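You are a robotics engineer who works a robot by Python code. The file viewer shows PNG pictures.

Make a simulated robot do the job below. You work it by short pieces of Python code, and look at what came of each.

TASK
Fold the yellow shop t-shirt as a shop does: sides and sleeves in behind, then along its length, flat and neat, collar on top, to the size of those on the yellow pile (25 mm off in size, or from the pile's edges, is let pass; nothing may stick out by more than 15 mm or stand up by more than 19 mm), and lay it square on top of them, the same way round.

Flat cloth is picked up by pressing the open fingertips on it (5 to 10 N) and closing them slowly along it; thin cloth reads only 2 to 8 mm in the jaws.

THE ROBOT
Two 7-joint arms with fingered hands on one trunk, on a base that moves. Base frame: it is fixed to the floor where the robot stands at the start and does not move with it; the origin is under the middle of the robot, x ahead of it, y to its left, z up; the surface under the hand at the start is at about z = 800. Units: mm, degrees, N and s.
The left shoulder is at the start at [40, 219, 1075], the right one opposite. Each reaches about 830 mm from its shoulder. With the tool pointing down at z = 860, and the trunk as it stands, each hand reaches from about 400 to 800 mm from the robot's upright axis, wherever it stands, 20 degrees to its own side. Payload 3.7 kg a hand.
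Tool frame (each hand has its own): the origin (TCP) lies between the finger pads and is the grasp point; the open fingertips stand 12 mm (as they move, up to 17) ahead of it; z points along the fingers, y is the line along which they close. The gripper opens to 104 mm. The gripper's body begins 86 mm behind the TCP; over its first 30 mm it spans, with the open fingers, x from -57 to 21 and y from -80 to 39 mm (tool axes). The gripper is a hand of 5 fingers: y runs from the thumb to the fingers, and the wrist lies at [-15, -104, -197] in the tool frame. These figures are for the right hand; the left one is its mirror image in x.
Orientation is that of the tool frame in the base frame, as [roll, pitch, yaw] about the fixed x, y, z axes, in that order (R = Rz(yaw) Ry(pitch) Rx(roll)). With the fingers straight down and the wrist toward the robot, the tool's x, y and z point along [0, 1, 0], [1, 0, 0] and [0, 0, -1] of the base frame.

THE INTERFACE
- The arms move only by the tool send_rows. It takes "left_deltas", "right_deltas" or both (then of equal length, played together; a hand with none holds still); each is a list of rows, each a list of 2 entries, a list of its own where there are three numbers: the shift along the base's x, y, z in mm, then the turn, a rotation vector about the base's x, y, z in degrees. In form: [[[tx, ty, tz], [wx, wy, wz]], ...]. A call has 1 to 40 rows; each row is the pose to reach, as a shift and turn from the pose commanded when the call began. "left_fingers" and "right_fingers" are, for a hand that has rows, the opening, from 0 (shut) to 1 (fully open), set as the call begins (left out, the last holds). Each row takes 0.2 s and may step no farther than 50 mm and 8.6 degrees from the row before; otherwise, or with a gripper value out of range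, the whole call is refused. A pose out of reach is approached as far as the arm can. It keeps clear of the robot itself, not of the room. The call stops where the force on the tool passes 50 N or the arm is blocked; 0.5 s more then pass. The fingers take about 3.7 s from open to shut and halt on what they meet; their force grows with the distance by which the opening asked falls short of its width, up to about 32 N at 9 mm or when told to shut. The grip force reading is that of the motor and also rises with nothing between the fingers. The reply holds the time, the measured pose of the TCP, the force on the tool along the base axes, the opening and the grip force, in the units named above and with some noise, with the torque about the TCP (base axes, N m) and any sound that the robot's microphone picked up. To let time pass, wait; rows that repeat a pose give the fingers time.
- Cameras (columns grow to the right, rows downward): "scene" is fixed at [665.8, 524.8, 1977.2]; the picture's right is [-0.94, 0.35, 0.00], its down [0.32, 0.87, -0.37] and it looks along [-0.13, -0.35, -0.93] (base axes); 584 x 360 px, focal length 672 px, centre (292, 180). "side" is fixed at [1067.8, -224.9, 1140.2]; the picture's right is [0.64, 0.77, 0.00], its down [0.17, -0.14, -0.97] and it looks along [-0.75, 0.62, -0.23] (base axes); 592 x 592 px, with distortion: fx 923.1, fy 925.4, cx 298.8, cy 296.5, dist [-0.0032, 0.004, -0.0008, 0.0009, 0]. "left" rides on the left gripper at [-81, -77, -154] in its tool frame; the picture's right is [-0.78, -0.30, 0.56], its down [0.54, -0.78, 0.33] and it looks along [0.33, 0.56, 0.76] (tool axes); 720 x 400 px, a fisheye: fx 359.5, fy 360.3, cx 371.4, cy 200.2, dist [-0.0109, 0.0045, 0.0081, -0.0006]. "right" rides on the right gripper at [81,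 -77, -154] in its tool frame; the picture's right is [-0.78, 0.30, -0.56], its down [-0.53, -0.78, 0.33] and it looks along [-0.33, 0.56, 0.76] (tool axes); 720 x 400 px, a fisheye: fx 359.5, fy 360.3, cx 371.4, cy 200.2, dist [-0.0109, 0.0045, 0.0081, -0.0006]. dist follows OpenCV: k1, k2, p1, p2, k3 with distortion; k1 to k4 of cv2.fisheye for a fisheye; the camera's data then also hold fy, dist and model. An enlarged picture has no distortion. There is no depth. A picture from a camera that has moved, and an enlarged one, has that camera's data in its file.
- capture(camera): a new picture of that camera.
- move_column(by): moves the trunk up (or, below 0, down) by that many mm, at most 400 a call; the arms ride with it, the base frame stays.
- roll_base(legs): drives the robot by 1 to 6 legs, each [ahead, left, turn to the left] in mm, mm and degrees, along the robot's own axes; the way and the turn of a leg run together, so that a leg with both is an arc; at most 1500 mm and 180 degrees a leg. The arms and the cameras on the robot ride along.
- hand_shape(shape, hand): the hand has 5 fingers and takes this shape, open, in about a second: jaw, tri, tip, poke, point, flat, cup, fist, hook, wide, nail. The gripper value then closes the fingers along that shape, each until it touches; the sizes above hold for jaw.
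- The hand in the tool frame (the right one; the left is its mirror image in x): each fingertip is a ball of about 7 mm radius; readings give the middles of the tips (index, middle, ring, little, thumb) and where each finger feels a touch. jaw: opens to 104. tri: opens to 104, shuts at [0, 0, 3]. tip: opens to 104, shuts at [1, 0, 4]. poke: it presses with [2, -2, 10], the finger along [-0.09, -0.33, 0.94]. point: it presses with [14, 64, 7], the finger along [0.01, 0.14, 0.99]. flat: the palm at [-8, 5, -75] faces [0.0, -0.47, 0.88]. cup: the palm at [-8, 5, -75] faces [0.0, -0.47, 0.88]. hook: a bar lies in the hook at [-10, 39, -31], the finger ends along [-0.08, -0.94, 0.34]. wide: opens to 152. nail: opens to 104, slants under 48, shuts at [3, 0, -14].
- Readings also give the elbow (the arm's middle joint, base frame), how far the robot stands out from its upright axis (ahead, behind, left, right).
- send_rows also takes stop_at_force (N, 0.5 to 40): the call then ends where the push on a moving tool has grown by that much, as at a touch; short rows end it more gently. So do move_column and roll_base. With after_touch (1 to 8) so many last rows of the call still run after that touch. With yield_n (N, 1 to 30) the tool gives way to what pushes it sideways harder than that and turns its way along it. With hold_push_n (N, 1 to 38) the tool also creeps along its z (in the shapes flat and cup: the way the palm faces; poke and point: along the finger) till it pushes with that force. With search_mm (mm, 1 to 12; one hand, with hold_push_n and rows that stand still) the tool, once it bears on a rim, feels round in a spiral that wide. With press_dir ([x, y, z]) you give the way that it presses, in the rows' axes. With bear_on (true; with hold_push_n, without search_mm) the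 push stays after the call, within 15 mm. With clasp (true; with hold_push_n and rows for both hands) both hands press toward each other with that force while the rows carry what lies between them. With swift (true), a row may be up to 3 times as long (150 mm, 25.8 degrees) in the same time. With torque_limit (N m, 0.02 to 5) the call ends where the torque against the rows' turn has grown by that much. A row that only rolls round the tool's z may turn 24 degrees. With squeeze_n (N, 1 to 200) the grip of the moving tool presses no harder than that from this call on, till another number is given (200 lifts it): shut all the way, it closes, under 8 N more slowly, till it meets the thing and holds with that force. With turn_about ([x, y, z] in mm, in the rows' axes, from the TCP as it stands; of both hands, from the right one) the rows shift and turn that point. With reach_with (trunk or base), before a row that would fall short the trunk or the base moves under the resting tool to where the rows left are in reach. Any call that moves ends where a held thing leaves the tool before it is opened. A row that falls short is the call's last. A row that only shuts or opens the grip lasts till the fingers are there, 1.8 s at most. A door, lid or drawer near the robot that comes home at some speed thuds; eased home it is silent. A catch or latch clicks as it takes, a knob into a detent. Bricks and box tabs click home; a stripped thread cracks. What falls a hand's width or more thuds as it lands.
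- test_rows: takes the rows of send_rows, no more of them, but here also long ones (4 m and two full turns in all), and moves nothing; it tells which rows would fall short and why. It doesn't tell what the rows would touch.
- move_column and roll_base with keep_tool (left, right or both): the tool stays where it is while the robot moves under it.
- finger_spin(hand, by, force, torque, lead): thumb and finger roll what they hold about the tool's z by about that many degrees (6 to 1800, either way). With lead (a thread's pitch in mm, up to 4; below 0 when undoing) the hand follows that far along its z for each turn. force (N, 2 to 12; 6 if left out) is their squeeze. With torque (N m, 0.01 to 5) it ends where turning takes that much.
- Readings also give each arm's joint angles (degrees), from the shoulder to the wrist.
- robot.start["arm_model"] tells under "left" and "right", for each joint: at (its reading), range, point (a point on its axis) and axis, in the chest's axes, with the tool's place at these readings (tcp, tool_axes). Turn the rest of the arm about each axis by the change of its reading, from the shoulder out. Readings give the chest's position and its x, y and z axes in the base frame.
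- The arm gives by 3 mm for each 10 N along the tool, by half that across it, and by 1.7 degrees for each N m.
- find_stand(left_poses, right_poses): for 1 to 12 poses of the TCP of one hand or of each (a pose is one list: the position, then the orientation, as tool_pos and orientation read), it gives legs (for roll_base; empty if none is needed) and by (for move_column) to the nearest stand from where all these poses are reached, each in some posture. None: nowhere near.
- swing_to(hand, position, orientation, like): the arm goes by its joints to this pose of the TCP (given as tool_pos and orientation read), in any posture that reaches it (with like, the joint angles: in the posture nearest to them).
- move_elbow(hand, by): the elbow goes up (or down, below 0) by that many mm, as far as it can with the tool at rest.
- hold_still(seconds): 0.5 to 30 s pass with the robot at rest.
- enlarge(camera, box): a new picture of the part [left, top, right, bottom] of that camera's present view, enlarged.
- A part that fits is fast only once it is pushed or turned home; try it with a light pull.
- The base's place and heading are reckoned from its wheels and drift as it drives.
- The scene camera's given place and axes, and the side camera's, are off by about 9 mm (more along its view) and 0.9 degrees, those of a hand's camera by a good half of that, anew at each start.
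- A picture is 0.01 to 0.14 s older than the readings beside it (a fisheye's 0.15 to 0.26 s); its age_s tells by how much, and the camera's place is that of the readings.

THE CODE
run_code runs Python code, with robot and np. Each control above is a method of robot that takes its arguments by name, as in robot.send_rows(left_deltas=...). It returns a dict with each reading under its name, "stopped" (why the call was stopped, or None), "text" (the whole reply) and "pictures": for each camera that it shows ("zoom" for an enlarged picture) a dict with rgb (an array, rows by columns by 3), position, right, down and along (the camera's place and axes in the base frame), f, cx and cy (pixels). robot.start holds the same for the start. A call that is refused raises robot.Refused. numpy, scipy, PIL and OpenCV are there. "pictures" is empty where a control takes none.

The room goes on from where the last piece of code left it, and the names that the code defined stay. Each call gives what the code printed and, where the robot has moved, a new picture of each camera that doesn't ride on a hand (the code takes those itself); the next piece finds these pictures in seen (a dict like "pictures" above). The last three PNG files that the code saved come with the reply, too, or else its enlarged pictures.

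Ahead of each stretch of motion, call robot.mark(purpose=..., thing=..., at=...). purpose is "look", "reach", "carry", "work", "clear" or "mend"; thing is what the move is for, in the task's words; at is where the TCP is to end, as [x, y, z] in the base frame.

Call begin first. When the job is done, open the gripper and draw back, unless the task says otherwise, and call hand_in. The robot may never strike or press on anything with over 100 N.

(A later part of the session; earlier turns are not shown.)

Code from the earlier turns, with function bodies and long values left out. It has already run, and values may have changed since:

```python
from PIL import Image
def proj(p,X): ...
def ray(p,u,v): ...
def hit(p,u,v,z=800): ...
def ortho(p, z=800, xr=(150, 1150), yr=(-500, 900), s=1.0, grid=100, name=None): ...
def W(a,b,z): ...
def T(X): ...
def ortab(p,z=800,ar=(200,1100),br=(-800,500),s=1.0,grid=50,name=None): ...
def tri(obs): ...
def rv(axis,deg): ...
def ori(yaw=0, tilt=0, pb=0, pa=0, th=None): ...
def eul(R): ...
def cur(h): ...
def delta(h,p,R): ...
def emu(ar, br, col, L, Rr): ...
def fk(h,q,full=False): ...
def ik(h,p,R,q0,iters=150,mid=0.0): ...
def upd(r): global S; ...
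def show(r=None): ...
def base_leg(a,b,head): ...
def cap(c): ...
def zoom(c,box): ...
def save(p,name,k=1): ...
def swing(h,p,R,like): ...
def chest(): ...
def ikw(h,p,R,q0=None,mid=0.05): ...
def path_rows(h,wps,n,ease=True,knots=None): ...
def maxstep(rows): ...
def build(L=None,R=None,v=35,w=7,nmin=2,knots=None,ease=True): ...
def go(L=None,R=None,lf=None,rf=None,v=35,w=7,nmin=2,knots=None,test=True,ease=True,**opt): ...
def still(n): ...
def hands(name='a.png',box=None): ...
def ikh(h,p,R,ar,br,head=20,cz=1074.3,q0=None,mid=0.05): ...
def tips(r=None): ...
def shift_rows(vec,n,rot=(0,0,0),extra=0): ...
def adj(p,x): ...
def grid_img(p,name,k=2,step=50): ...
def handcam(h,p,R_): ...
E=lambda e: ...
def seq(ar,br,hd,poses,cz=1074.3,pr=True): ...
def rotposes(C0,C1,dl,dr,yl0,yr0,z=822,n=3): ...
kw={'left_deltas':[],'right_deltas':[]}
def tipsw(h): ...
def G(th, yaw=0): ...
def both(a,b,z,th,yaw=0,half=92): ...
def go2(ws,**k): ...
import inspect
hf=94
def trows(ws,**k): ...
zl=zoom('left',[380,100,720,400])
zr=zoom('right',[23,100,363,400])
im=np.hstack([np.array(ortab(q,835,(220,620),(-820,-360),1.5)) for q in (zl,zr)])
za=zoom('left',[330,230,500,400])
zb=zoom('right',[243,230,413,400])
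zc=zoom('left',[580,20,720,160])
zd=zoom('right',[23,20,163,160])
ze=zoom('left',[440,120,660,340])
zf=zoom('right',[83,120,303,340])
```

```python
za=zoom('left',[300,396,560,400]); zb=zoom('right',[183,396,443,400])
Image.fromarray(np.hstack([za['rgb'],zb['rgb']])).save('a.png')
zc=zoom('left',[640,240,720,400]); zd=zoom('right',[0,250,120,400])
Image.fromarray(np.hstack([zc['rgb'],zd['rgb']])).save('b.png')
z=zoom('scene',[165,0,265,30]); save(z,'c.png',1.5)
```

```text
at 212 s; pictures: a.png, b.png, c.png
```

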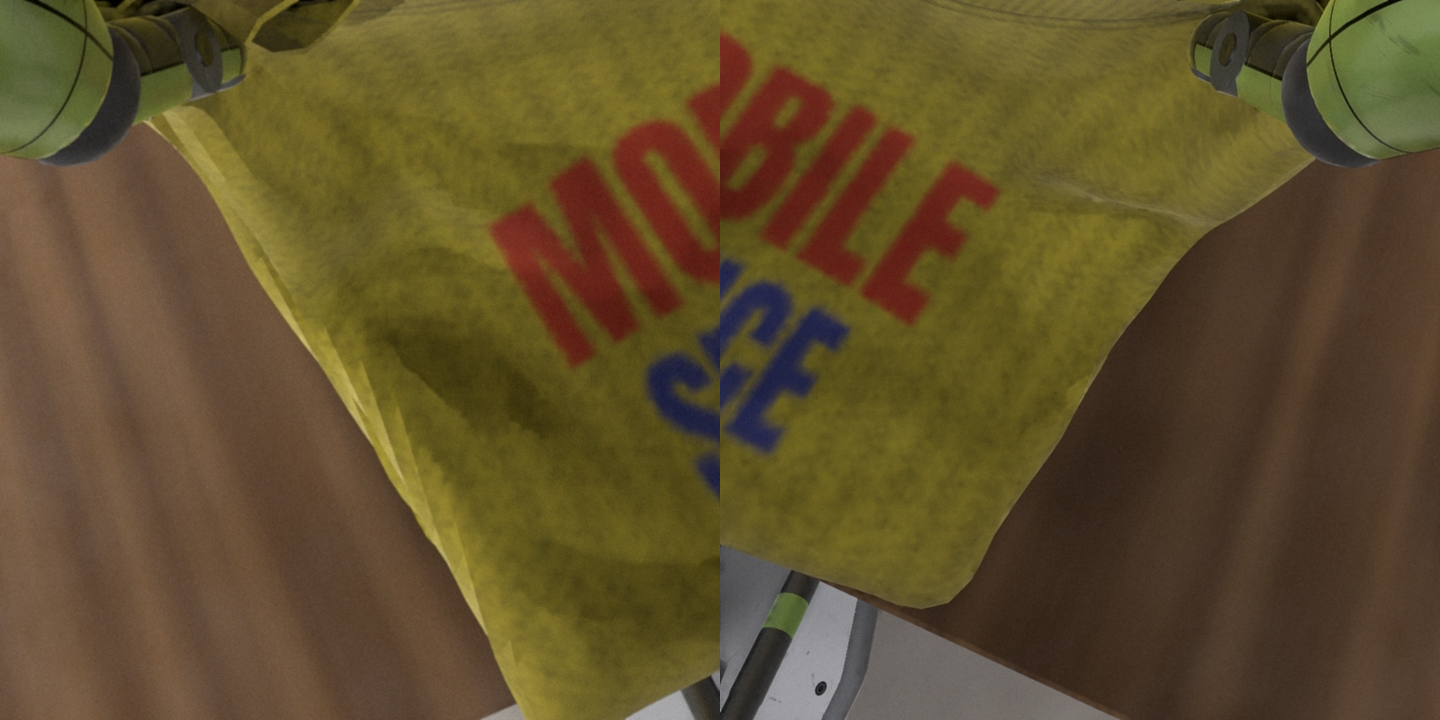

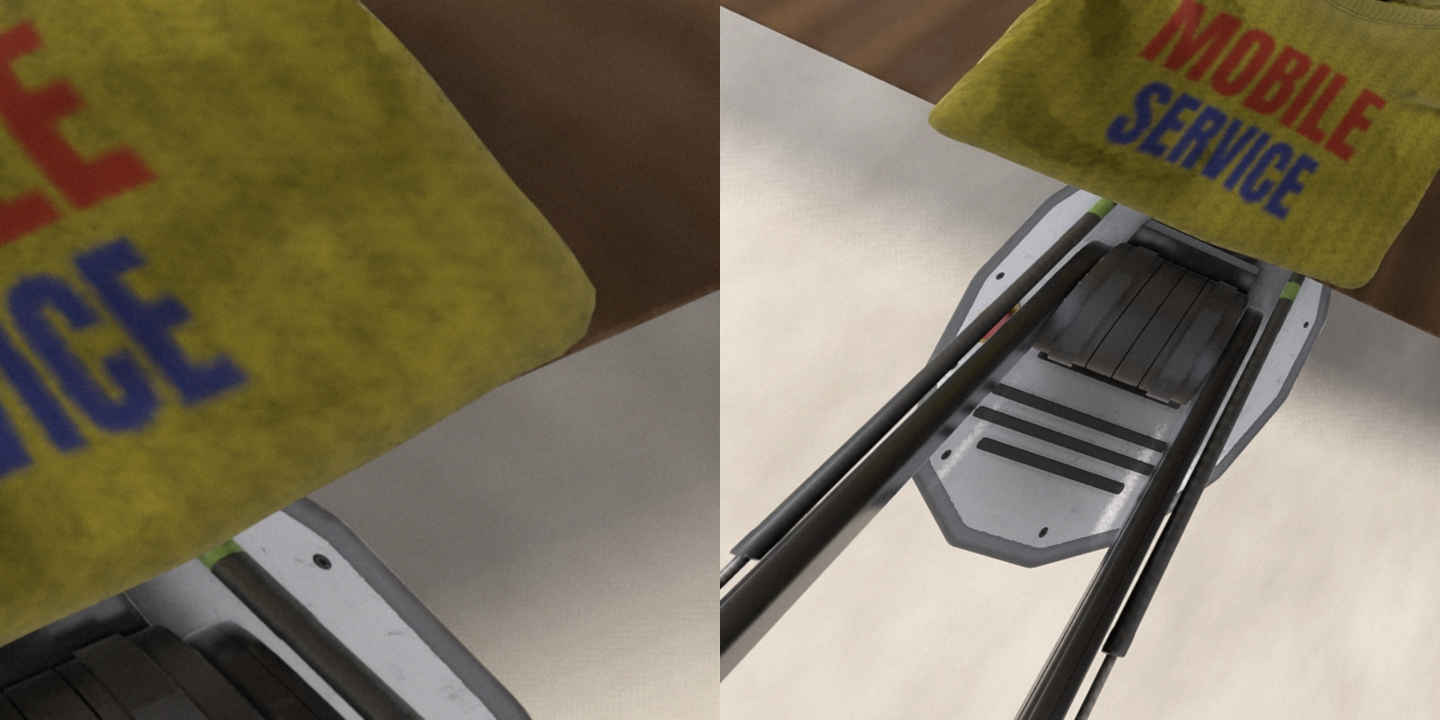

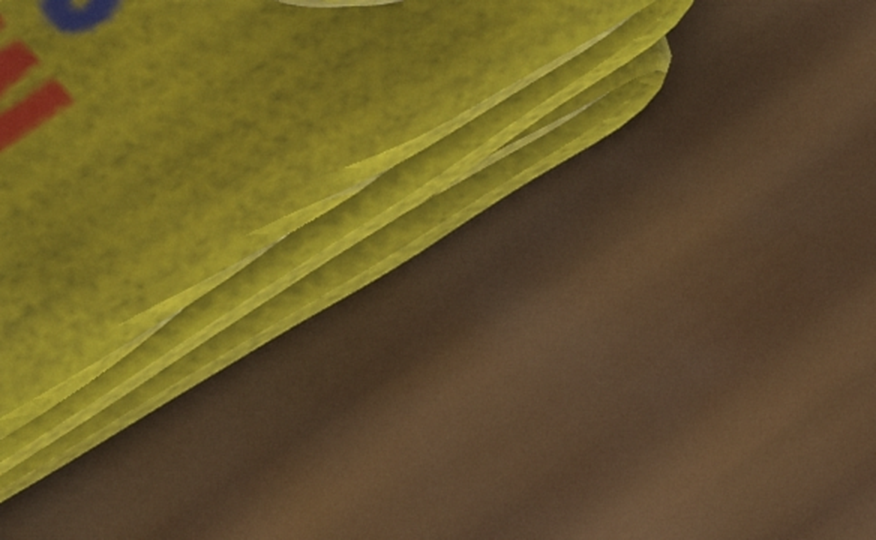

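```python
robot.mark(purpose='carry',thing='yellow shop t-shirt',at=[float(x) for x in both(606,-590,858,100,-4.5,hf)[1][0]])
r=go2([(506,-590,978,72,-2.5,hf),(550,-590,928,83,-3.5,hf),(586,-590,886,94,-4.5,hf),(606,-590,858,100,-4.5,hf)],v=22)
hands('a.png')
pl=cap('left'); pr=cap('right')
im=np.hstack([np.array(ortab(q,835,(220,760),(-820,-360),1.3)) for q in (pl,pr)]); Image.fromarray(im).save('c.png')
z=zoom('scene',[35,0,275,110]); save(z,'b.png',1.5)
```

```text
t 215.7 stopped None base [246.0, -532.6, 18.9] ab [  49.  -584.6] chest z 1070.4
  left abz [ 614.3 -496.6  859.5] ori [-142.1, 10.8, 107.2] F [-1.8, -0.4, 4.0] open 0.0 gf 16.0 q [ 88.   17.1 -84.1  49.8  94.8 -87.9  30.8] elb [ 398.4 -297.2 1062.1]
  right abz [ 597.2 -683.5  858.2] ori [-141.8, -10.9, 103.5] F [-0.3, -0.5, 1.2] open 0.0 gf 16.3 q [ 87.1  20.6 -83.5  58.6  93.5 -86.6  43. ] elb [ 381.6 -901.8 1057.9]
at 218 s; pictures: scene, side, a.png, c.png, b.png
```

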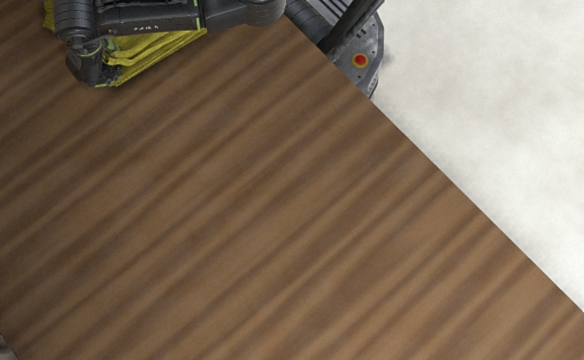

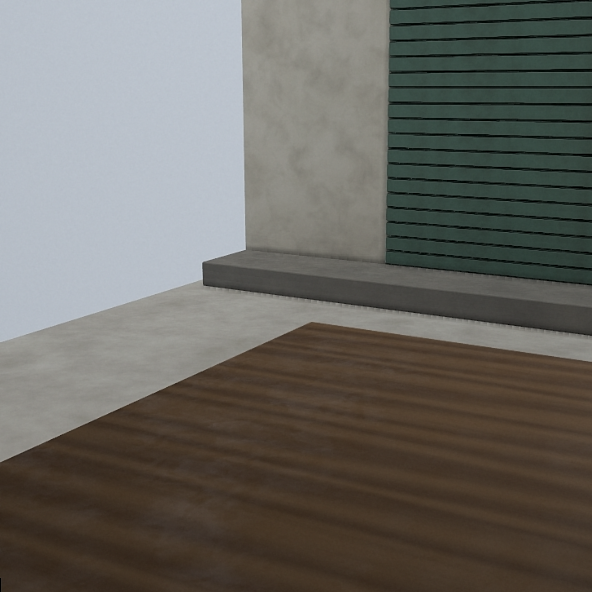

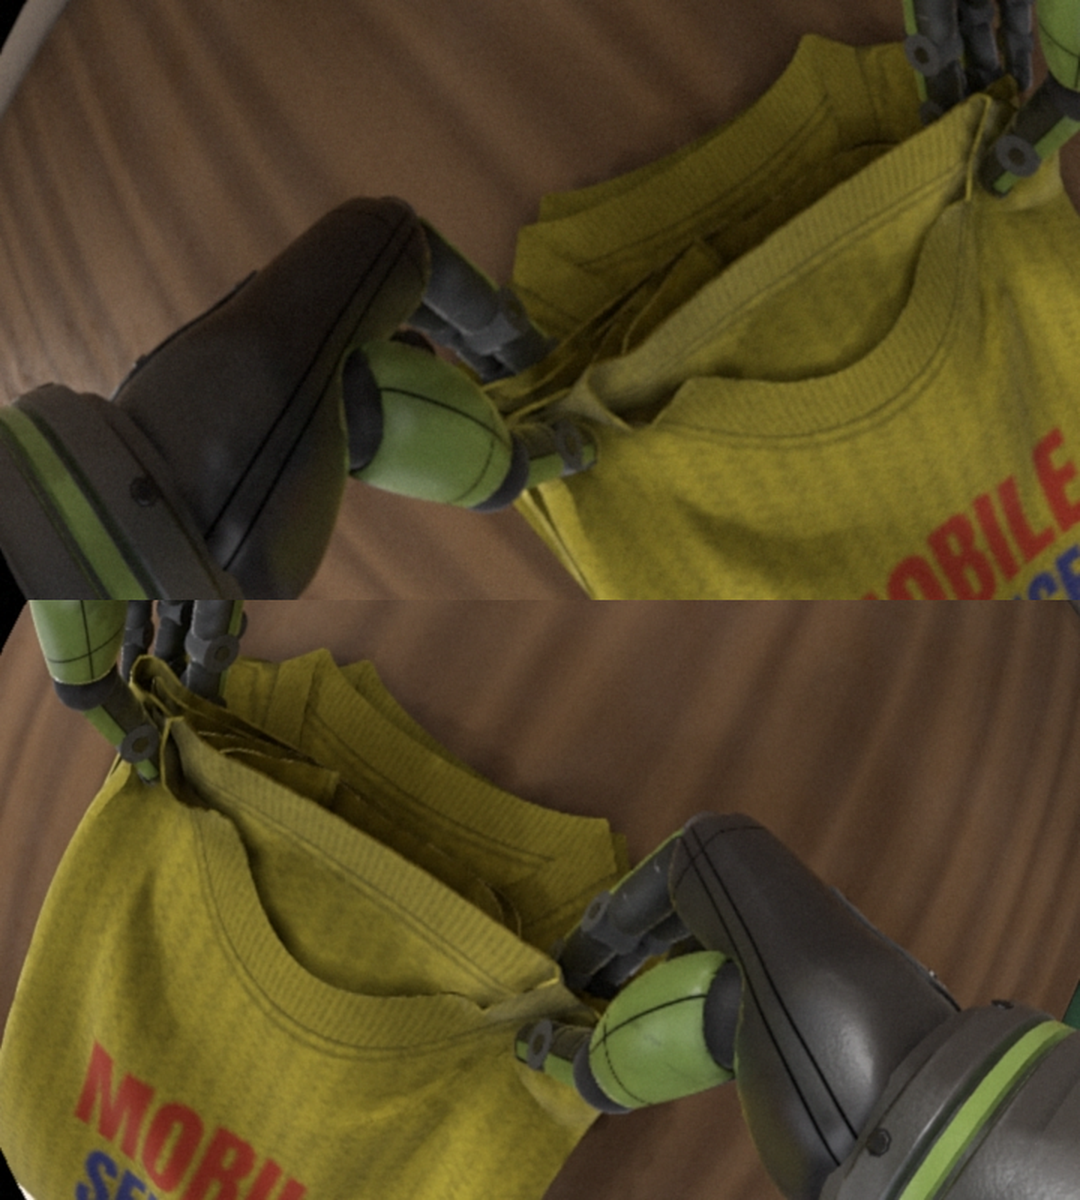

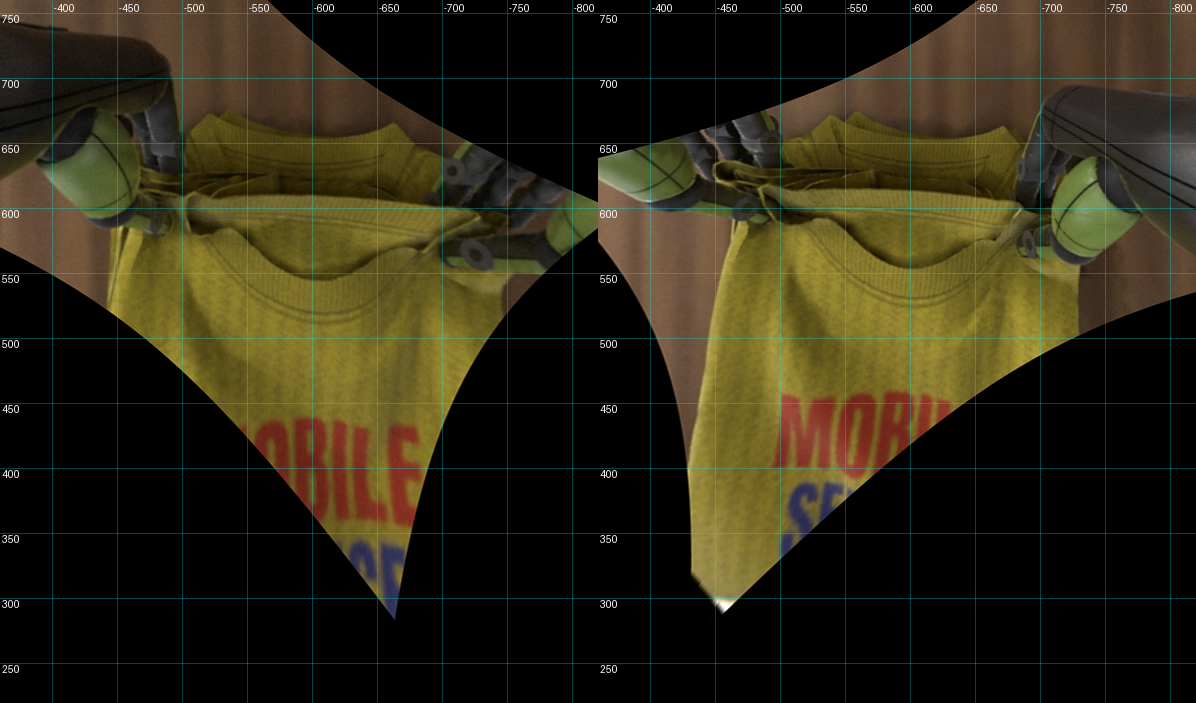

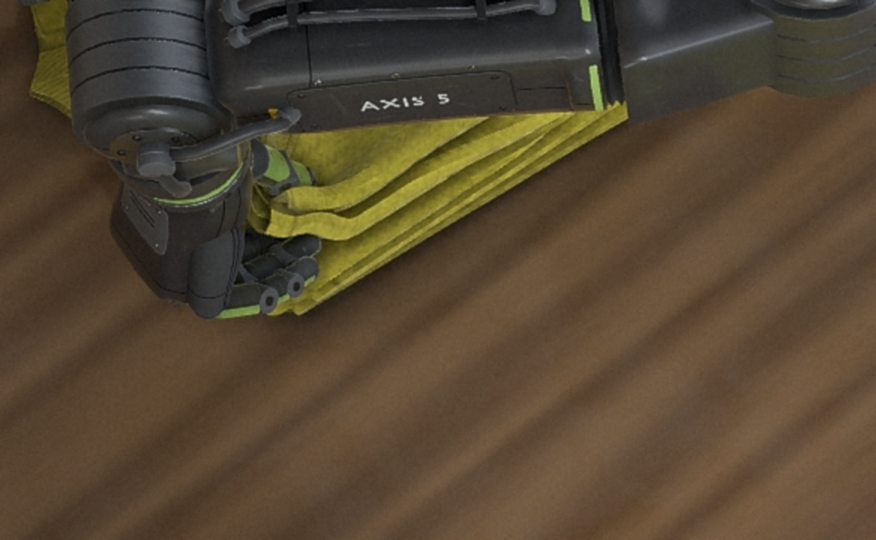

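```python
print(r['text'][:1500])
zl=zoom('left',[560,200,720,400]); zr=zoom('right',[23,200,183,400])
zl2=zoom('left',[400,390,720,400]); zr2=zoom('right',[23,390,343,400])
Image.fromarray(np.hstack([zl2['rgb'],zr2['rgb']])).save('a.png')
im=np.hstack([np.array(ortab(q,845,(220,700),(-820,-360),1.5)) for q in (zl2,zr2)]); Image.fromarray(im).save('c.png')
print(T(zl2['position']),T(zr2['position']))
```

```text
clock: 215.7
left_tool_pos: [747.1, -256.6, 859.5]
left_orientation: [-142.1, 10.8, 107.2]
left_ft_force: [-1.8, -0.4, 4.0]
left_torque: [-0.11, 0.04, 0.1]
left_opening: 0.0
left_gripper_force: 16.0
left_shape: jaw
left_fingertips: [[-6.5, 2.5, 3.7], [10.8, 3.9, 4.3], [28.1, 0.1, 0.7], [42.9, 2.3, -12.4], [0.6, -15.4, 5.3]]
left_touch: [-, [13.2, 23.4, 1.2], -, -, -]
left_joint angles: [88.0, 17.1, -84.1, 49.8, 94.8, -87.9, 30.8]
left_elbow: [476.0, -143.0, 1062.1]
right_tool_pos: [794.9, -438.0, 858.2]
right_orientation: [-141.8, -10.9, 103.5]
right_ft_force: [-0.3, -0.5, 1.2]
right_torque: [-0.02, 0.08, 0.03]
right_opening: 0.0
right_gripper_force: 16.3
right_shape: jaw
right_fingertips: [[4.1, 4.0, 3.4], [-9.6, 2.3, 5.2], [-27.1, 0.3, 0.5], [-43.0, 2.0, -11.9], [-0.6, -15.3, 4.3]]
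right_joint angles: [87.1, 20.6, -83.5, 58.6, 93.5, -86.6, 43.0]
right_elbow: [667.0, -716.9, 1057.9]
left joints allow a turn about the tool's z of: [50.0, -50.0]
right joints allow a turn about the tool's z of: [60.0, -70.0]
trunk travel left (down, up): [-311.0, 160.0]
robot x, y, heading: [246.0, -532.6, 18.9]
stands out: [660.0, 390.0, 360.0, 380.0]
chest position: [243.2, -532.7, 1070.4]
chest axes: [[0.9462, 0.3236, -0.0022], [-0.3236, 0.9462, 0.0002], [0.0021, 0.0006, 1.0]]
[ 645.8 -546.4 1040.8] [ 637.3 -640.2 1038.9]
at 221 s; pictures: a.png, c.png
```

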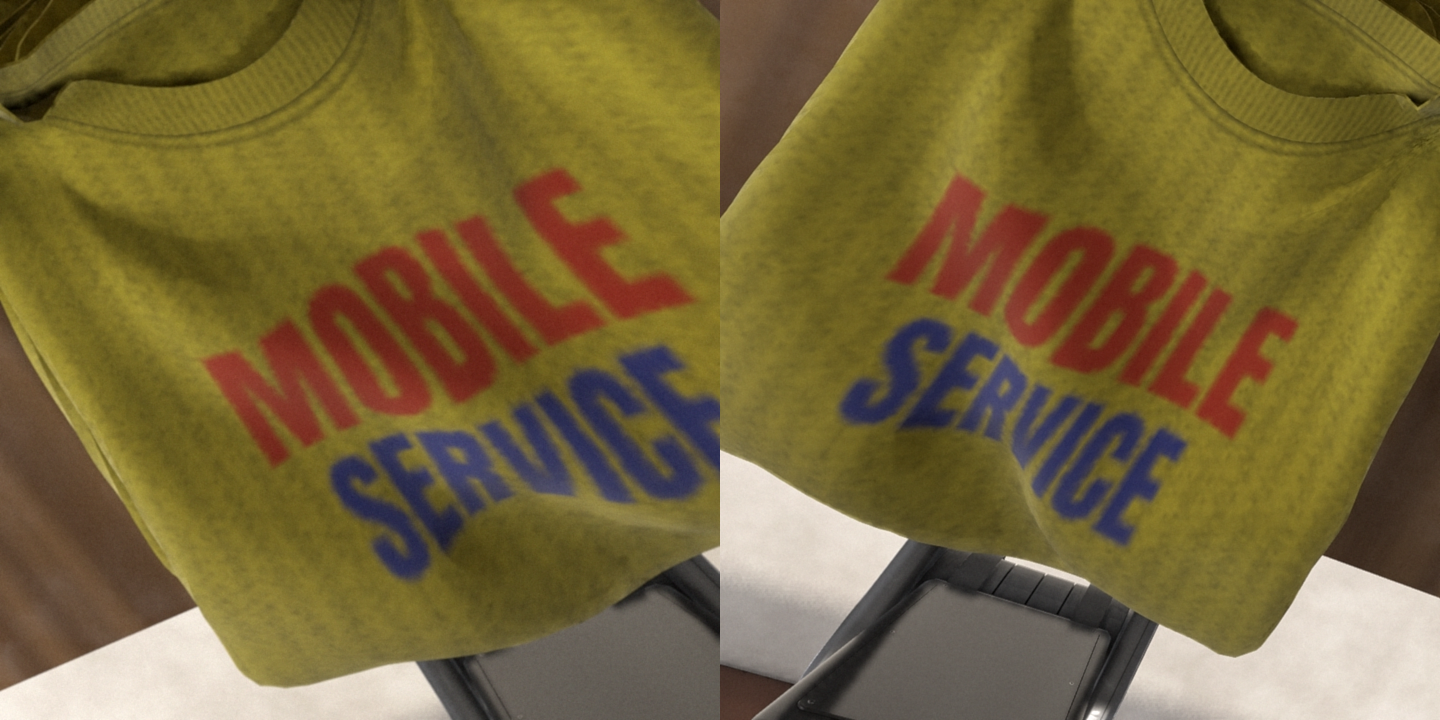

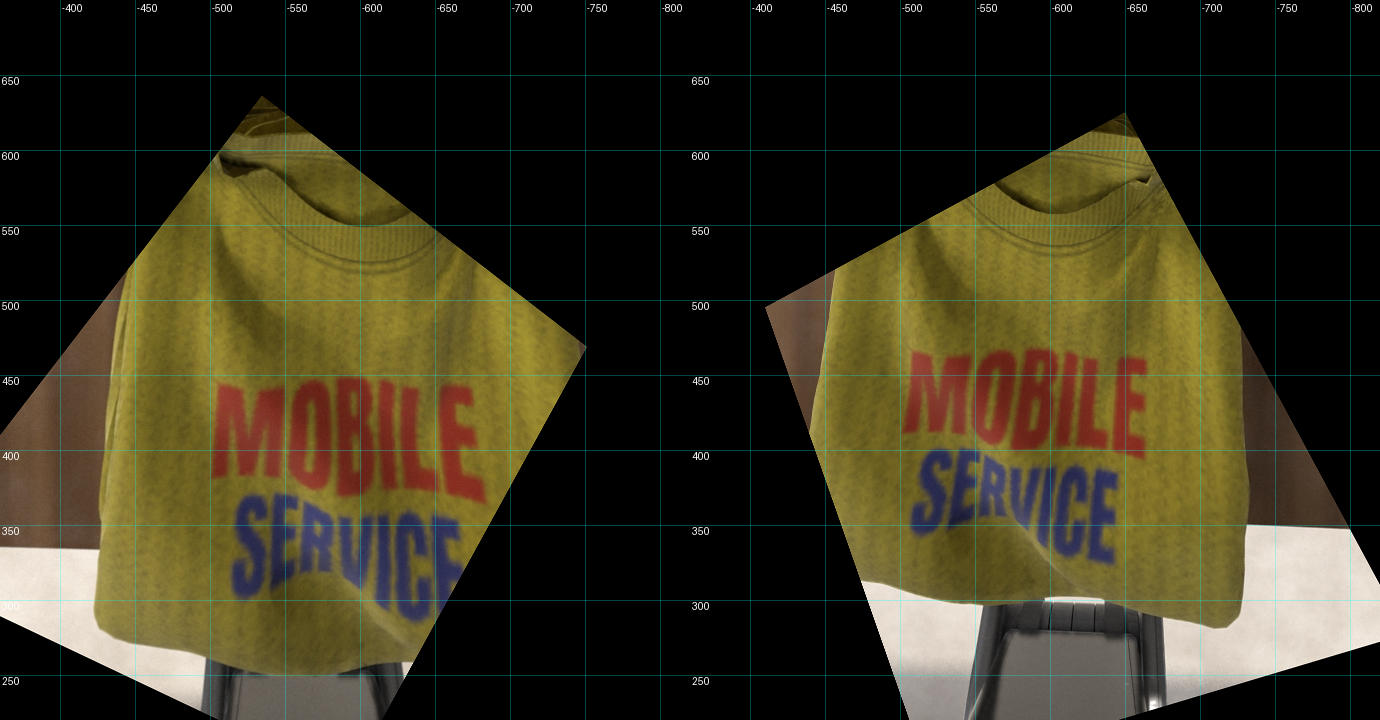

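```python
for nm,a_,b_ in [('M tl',(201,355),(956,173)),('M bl',(272,467),(886,278)),('E tr',(562,167),(1299,320)),('E br',(697,299),(1233,438)),('S b',(408,580),(855,424)),('e tr',(672,345),(1188,441)),('ridge',(515,492),(1000,442))]:
    X,e=tri([(zl2,*a_),(zr2,b_[0]-720,b_[1])]); print(nm,T(X).round(1),np.round(e,1))
z=zoom('scene',[85,35,165,90]); save(z,'b.png',1.7)
zc=zoom('left',[580,20,720,160]); zd=zoom('right',[23,20,163,160])
Image.fromarray(np.hstack([zc['rgb'],zd['rgb']])).save('a.png')
ze=zoom('left',[640,330,720,400]); zf=zoom('right',[0,330,100,400])
Image.fromarray(np.hstack([ze['rgb'],zf['rgb']])).save('c.png')
```

```text
M tl [ 468.1 -511.4  856.9] [6.6 6.6]
M bl [ 420.9 -508.3  863.8] [8.4 8.4]
E tr [ 470.1 -660.5  863.7] [6.5 6.5]
E br [ 426.1 -658.2  879.2] [7.2 7.2]
S b [ 368.  -525.8  872.4] [9.3 9.3]
e tr [ 420.6 -642.5  881.8] [8. 8.]
ridge [ 382.1 -577.   872.9] [8.2 8.2]
at 227 s; pictures: b.png, a.png, c.png
```

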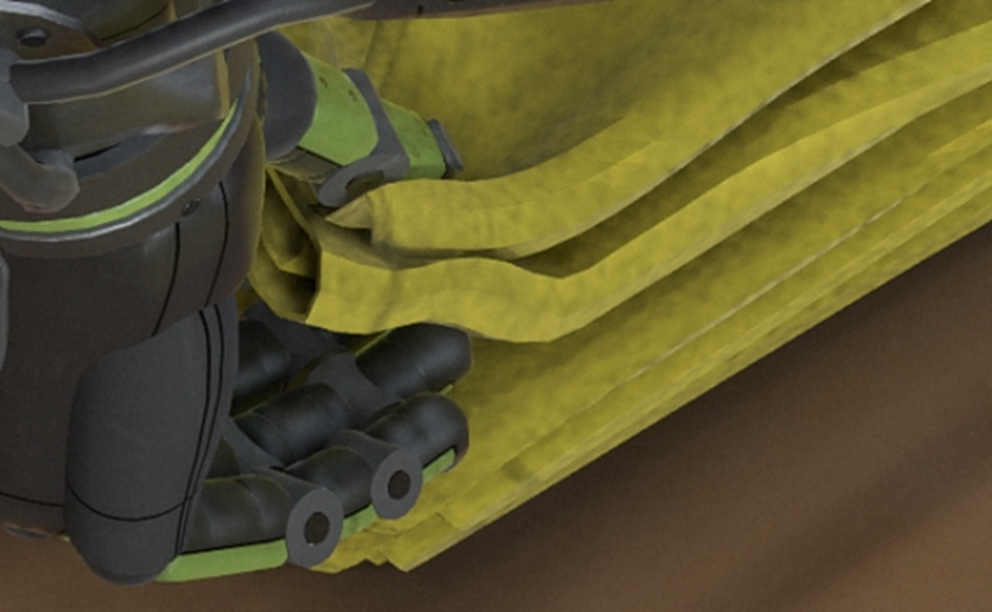

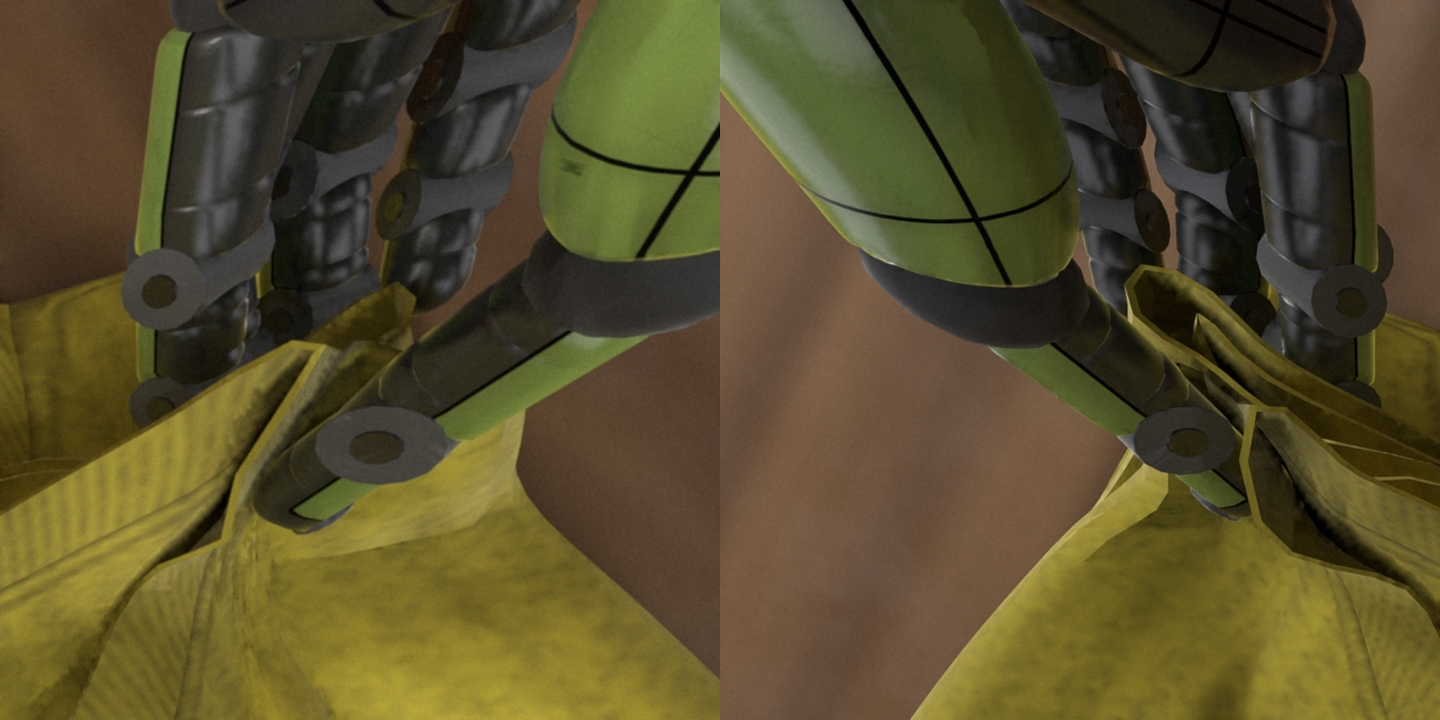

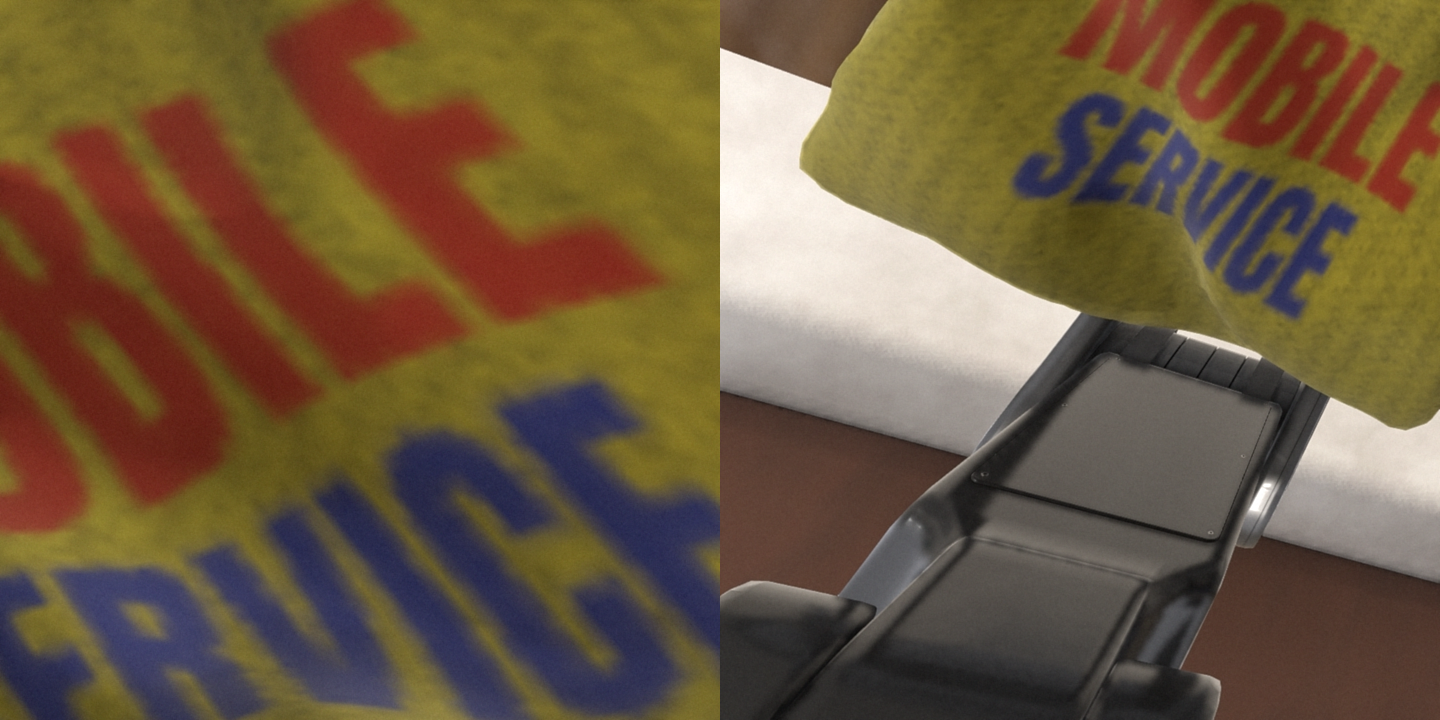

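```python
def endview(name='c.png',z=865):
    global zl2,zr2
    zl2=zoom('left',[380,390,720,400]); zr2=zoom('right',[0,390,363,400])
    im=np.hstack([np.array(ortab(q,z,(240,700),(-800,-380),1.6)) for q in (zl2,zr2)]); Image.fromarray(im).save(name)
endview('a.png')
robot.mark(purpose='carry',thing='yellow shop t-shirt',at=[float(x) for x in both(630,-591,865,100,-4.5,hf)[1][0]])
r=go2([(612,-590,865,100,-4.5,hf),(630,-591,865,100,-4.5,hf)],v=7)
endview('c.png')
z=zoom('scene',[35,0,275,110]); save(z,'b.png',1.5)
```

```text
t 232.1 stopped None base [246.0, -532.6, 18.9] ab [  49.  -584.6] chest z 1070.3
  left abz [ 638.8 -497.6  864.1] ori [-141.7, 10.9, 107.8] F [-1.4, -0.3, 0.8] open 0.0 gf 16.1 q [ 88.9  10.1 -83.4  34.4  94.6 -89.5  23.2] elb [ 404.5 -335.6 1067.1]
  right abz [ 620.8 -685.1  864.1] ori [-141.8, -10.9, 103.5] F [-0.4, -0.2, 0.0] open 0.0 gf 15.9 q [ 88.   15.8 -82.8  47.8  93.4 -87.9  37. ] elb [ 388.6 -876.7 1063. ]
at 233 s; pictures: scene, side, a.png, c.png, b.png
```

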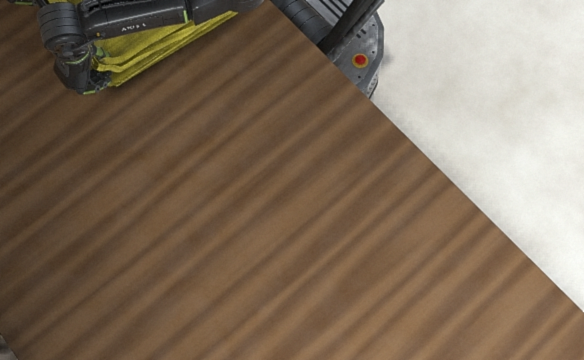

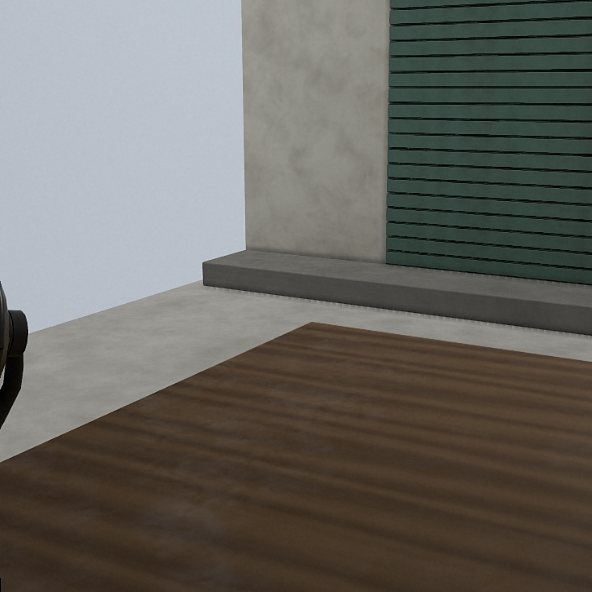

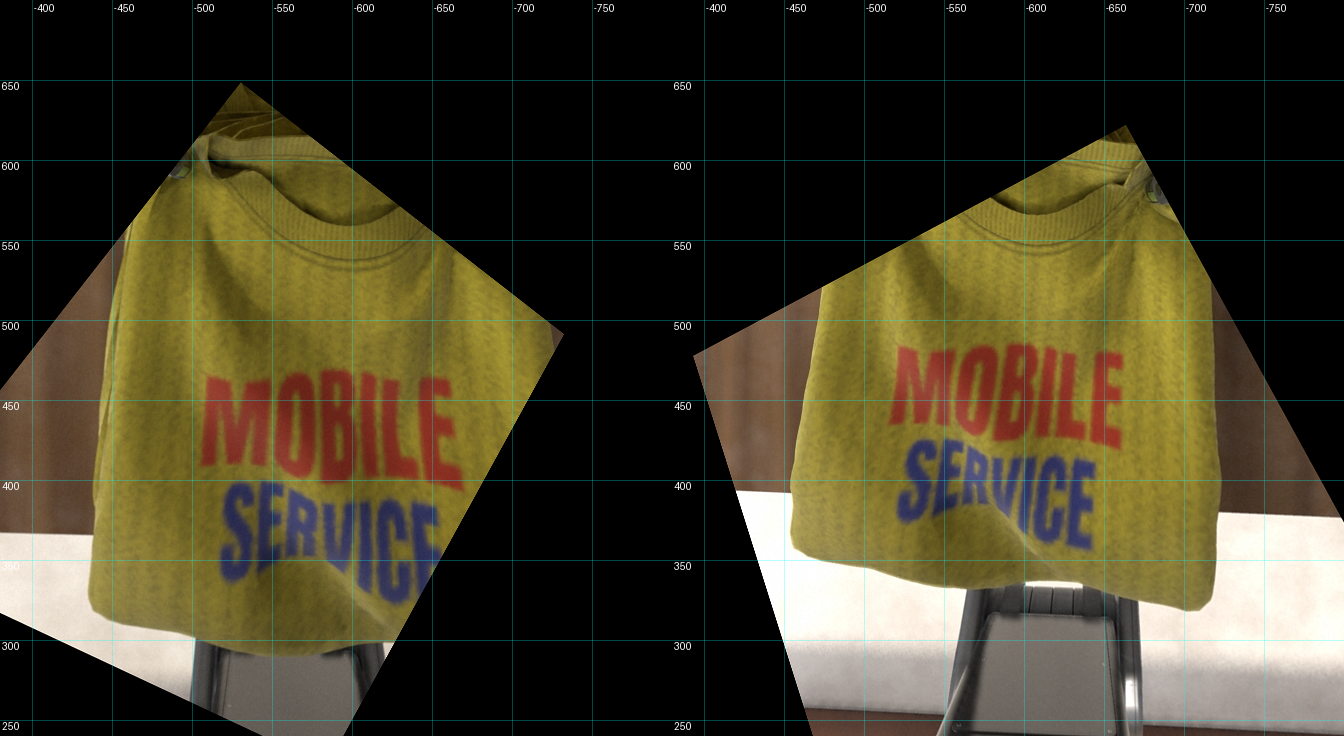

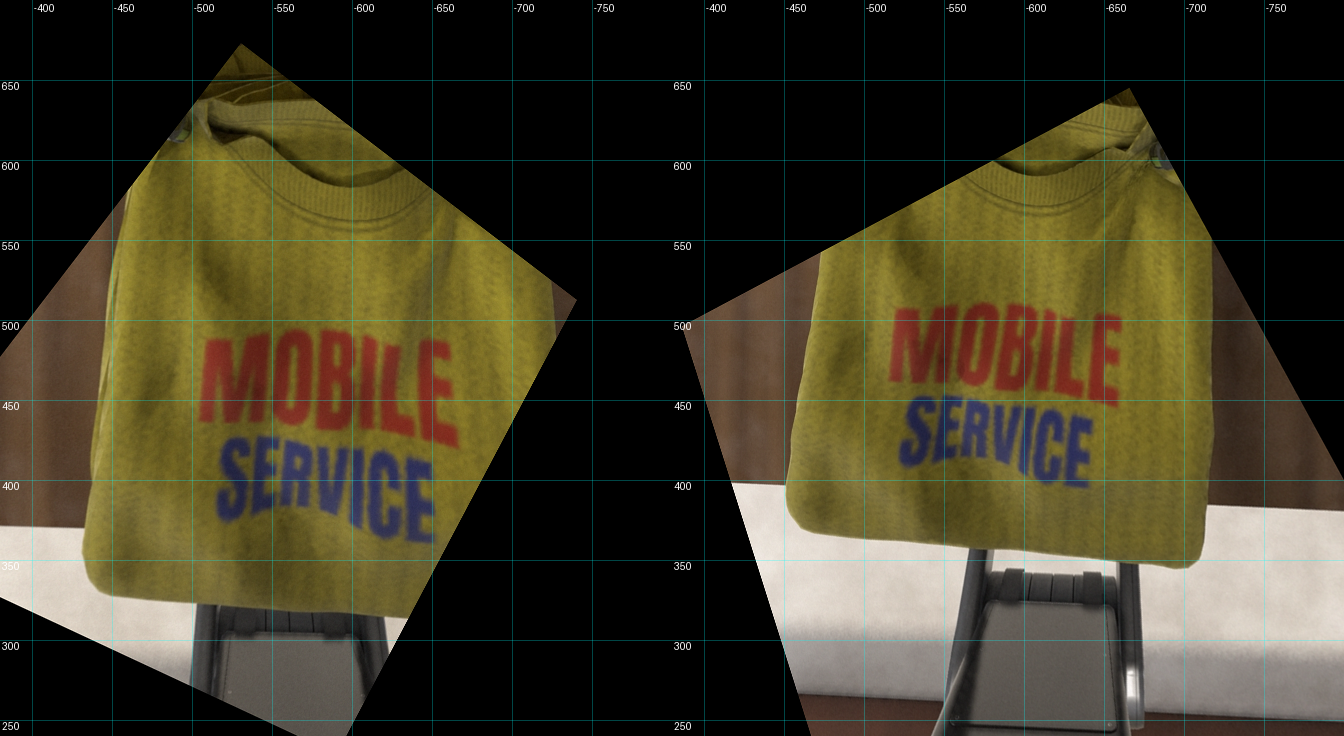

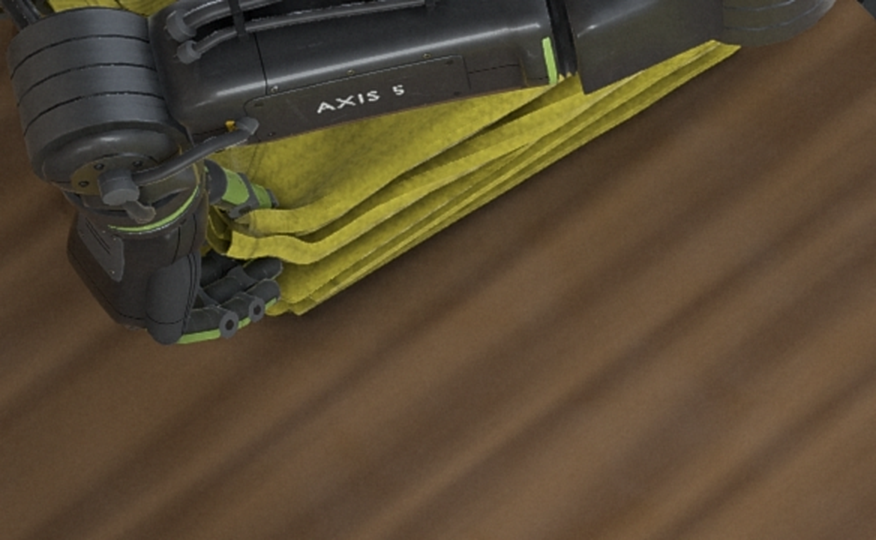

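```python
Image.fromarray(np.hstack([zl2['rgb'],zr2['rgb']])).save('a.png')
z=zoom('scene',[150,0,260,68]); save(z,'b.png',1.7)
```

```text
at 236 s; pictures: a.png, b.png
```

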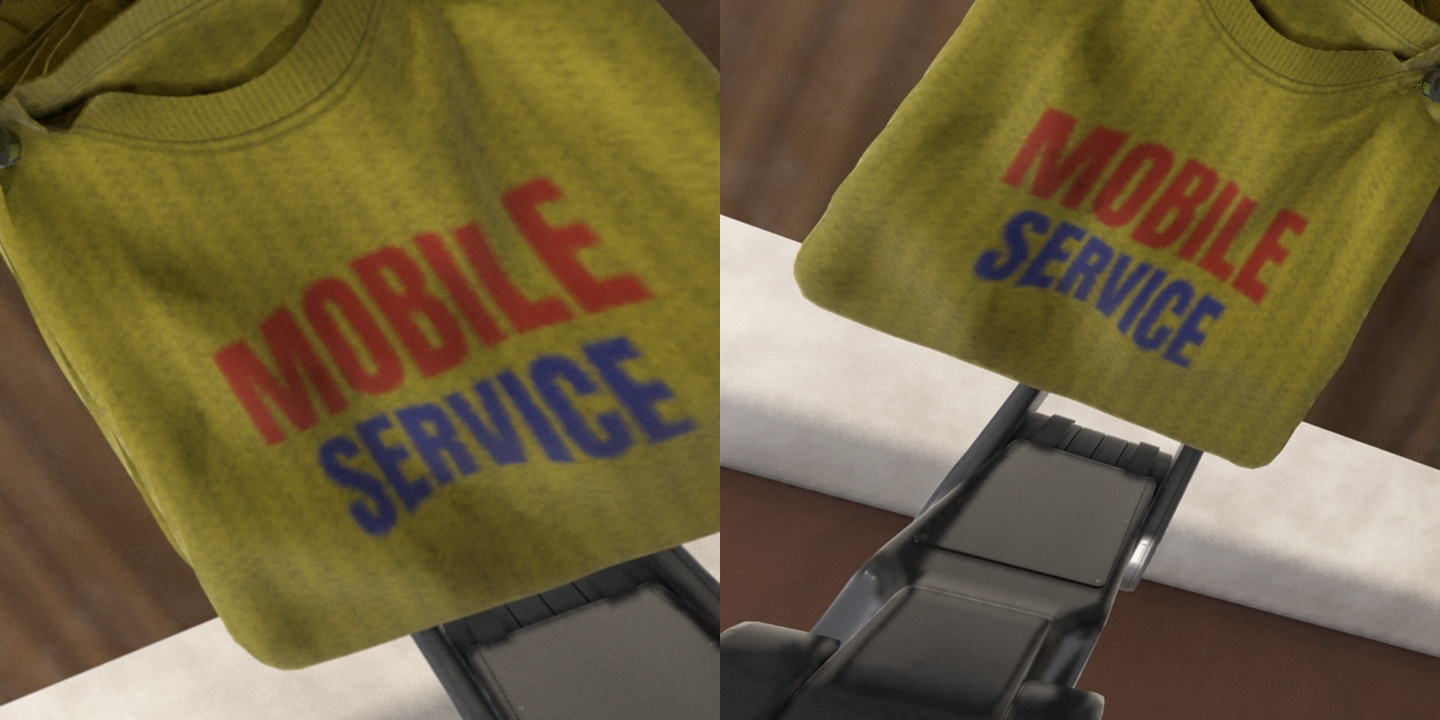

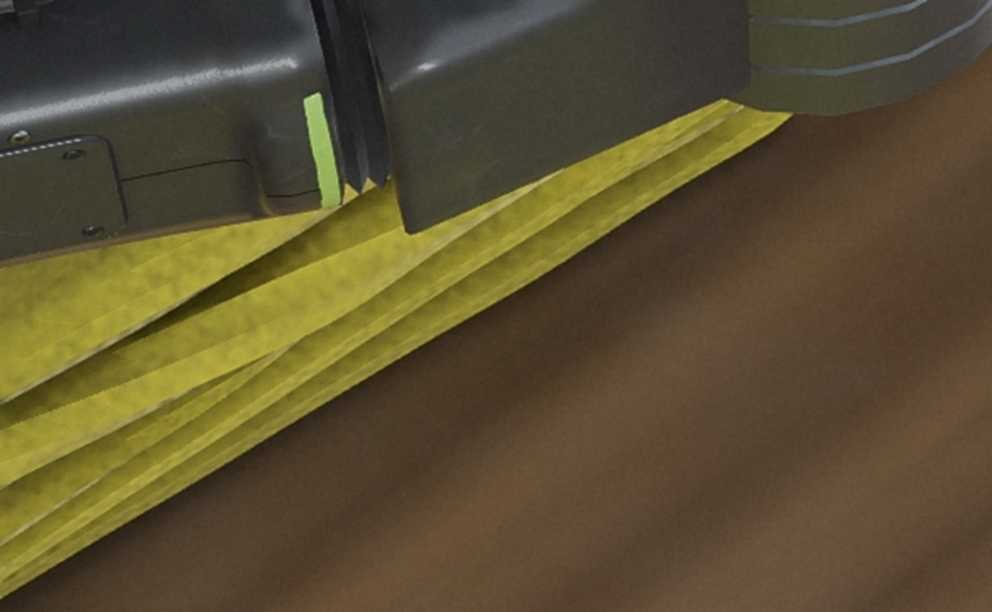

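```python
for nm,a_,b_ in [('M tl',(211,353),(1047,107)),('M bl',(268,445),(1001,182)),('E tr',(546,176),(1308,221)),('E br',(654,296),(1260,305)),('S b',(375,535),(988,281)),('e tr',(627,337),(1226,306)),('e br',(695,430),(1187,367)),('L corner',(268,665),(798,290)),('rib',(255,132),(1300,86))]:
    X,e=tri([(zl2,*a_),(zr2,b_[0]-720,b_[1])]); print(nm,T(X).round(1),np.round(e,1))
for z_ in (850,860,870):
    print(z_,'L',[T(hit(zl2,u,v,z_))[:2].round().tolist() for u,v in [(240,645),(290,669),(500,605),(719,533)]],'R',[T(hit(zr2,u-720,v,z_))[:2].round().tolist() for u,v in [(795,270),(810,303),(1030,385),(1250,467),(1285,450)]])
print('edge',[T(hit(zl2,u,v,800))[:2].round().tolist() for u,v in [(0,706),(220,617)]],[T(hit(zr2,u-720,v,800))[:2].round().tolist() for u,v in [(720,214),(802,243),(1303,421),(1439,470)]])
```

```text
M tl [ 493.  -510.8  859.4] [7.1 7.1]
M bl [ 445.3 -506.7  861. ] [8.2 8.2]
E tr [ 493.6 -659.7  864.3] [6.1 6.1]
E br [ 447.5 -657.3  875.8] [7.2 7.2]
S b [ 388.2 -521.3  862. ] [9.5 9.5]
e tr [ 441.5 -641.1  877.6] [8. 8.]
e br [ 406.5 -638.1  882.3] [8.5 8.5]
L corner [ 349.1 -442.5  861.4] [9.7 9.7]
rib [ 500.2 -607.1  743.1] [7.9 7.9]
850 L [[325.0, -422.0], [301.0, -436.0], [290.0, -544.0], [283.0, -642.0]] R [[359.0, -437.0], [343.0, -449.0], [333.0, -565.0], [320.0, -706.0], [338.0, -720.0]]
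860 L [[343.0, -429.0], [320.0, -442.0], [310.0, -544.0], [303.0, -637.0]] R [[375.0, -448.0], [359.0, -459.0], [349.0, -569.0], [337.0, -702.0], [355.0, -716.0]]
870 L [[361.0, -435.0], [339.0, -448.0], [330.0, -544.0], [323.0, -632.0]] R [[390.0, -458.0], [376.0, -469.0], [366.0, -573.0], [355.0, -699.0], [371.0, -712.0]]
edge [[266.0, -212.0], [261.0, -392.0]] [[304.0, -336.0], [302.0, -382.0], [285.0, -742.0], [279.0, -871.0]]
at 236 s; pictures: none, as the robot has not moved
```

```python
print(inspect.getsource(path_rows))
ws=[(631,-591,871,99,-4.5,hf),(652,-592,871,90,-4.5,hf),(682,-594,870,77,-4.5,hf),(702,-595,880,68,-4.5,hf)]
b_=[both(*w_) for w_ in ws]
Ls=[x[0] for x in b_]+[(W(700,-497,925),ori(-11,6))]; Rs=[x[1] for x in b_]+[(W(686,-693,925),ori(4,6))]
kw=build(Ls,Rs,v=16,w=6,nmin=17,knots=[0,0.27,0.45,0.62,0.77,1],ease=False)
print(len(kw['left_deltas']),np.round([r_[0] for r_ in kw['left_deltas']],1)); print(robot.test_rows(**kw)['text'][:300])
```

```text
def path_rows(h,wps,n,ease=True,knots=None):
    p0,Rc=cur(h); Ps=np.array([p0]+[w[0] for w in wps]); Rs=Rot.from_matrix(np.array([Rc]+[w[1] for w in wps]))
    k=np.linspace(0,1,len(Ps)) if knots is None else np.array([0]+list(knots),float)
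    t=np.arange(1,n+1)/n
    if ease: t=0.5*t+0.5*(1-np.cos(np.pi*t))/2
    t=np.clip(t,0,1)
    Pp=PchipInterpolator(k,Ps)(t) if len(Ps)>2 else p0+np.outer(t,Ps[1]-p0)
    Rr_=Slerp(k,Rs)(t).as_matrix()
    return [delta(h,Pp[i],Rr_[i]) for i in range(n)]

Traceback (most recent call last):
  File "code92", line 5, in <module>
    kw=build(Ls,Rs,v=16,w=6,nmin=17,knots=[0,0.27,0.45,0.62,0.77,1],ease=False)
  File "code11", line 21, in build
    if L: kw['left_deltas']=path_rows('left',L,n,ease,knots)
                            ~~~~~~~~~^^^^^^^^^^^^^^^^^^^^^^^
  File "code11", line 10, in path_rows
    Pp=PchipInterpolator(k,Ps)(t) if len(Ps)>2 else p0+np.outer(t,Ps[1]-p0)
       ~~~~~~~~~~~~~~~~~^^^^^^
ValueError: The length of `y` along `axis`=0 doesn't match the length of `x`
at 236 s; pictures: none, as the robot has not moved
```

```python
Ls=[x[0] for x in b_]+[(W(692,-497,925),ori(-11,6))]; Rs=[x[1] for x in b_]+[(W(680,-693,925),ori(4,6))]
robot.mark(purpose='clear',thing='yellow shop t-shirt',at=[float(x) for x in Rs[-1][0]])
r=go(Ls,Rs,lf=0.3,rf=0.3,v=18,w=6,nmin=17,knots=[0.27,0.45,0.62,0.77,1],ease=False)
def look(z=850,ar=(260,740),br=(-800,-380),s=1.5,name='c.png',bl=[380,200,720,400]):
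    global zl2,zr2
    zl2=zoom('left',bl); zr2=zoom('right',[743-bl[2],bl[1],743-bl[0],bl[3]])
    im=np.hstack([np.array(ortab(q,z,ar,br,s)) for q in (zl2,zr2)]); Image.fromarray(im).save(name)
look(bl=[340,390,720,400])
hands('a.png')
z=zoom('scene',[35,0,275,110]); save(z,'b.png',1.5)
```

```text
t 241.2 stopped None base [246.0, -532.6, 18.9] ab [  49.  -584.6] chest z 1073.0
  left abz [ 692.3 -496.5  924.5] ori [174.2, -0.3, 99.0] F [0.1, 0.3, -0.4] open 32.5 gf 0.1 q [ 95.1  28.5 -90.8  80.3  62.7 -61.7  49.4] elb [ 378.6 -238.  1099. ]
  right abz [ 678.9 -692.5  926. ] ori [174.1, -0.1, 113.7] F [0.3, 0.0, 0.2] open 32.5 gf 0.1 q [ 94.7  28.2 -89.8  83.4  58.9 -66.5  57.1] elb [ 365.  -941.7 1097. ]
at 241 s; pictures: scene, side, c.png, a.png, b.png
```

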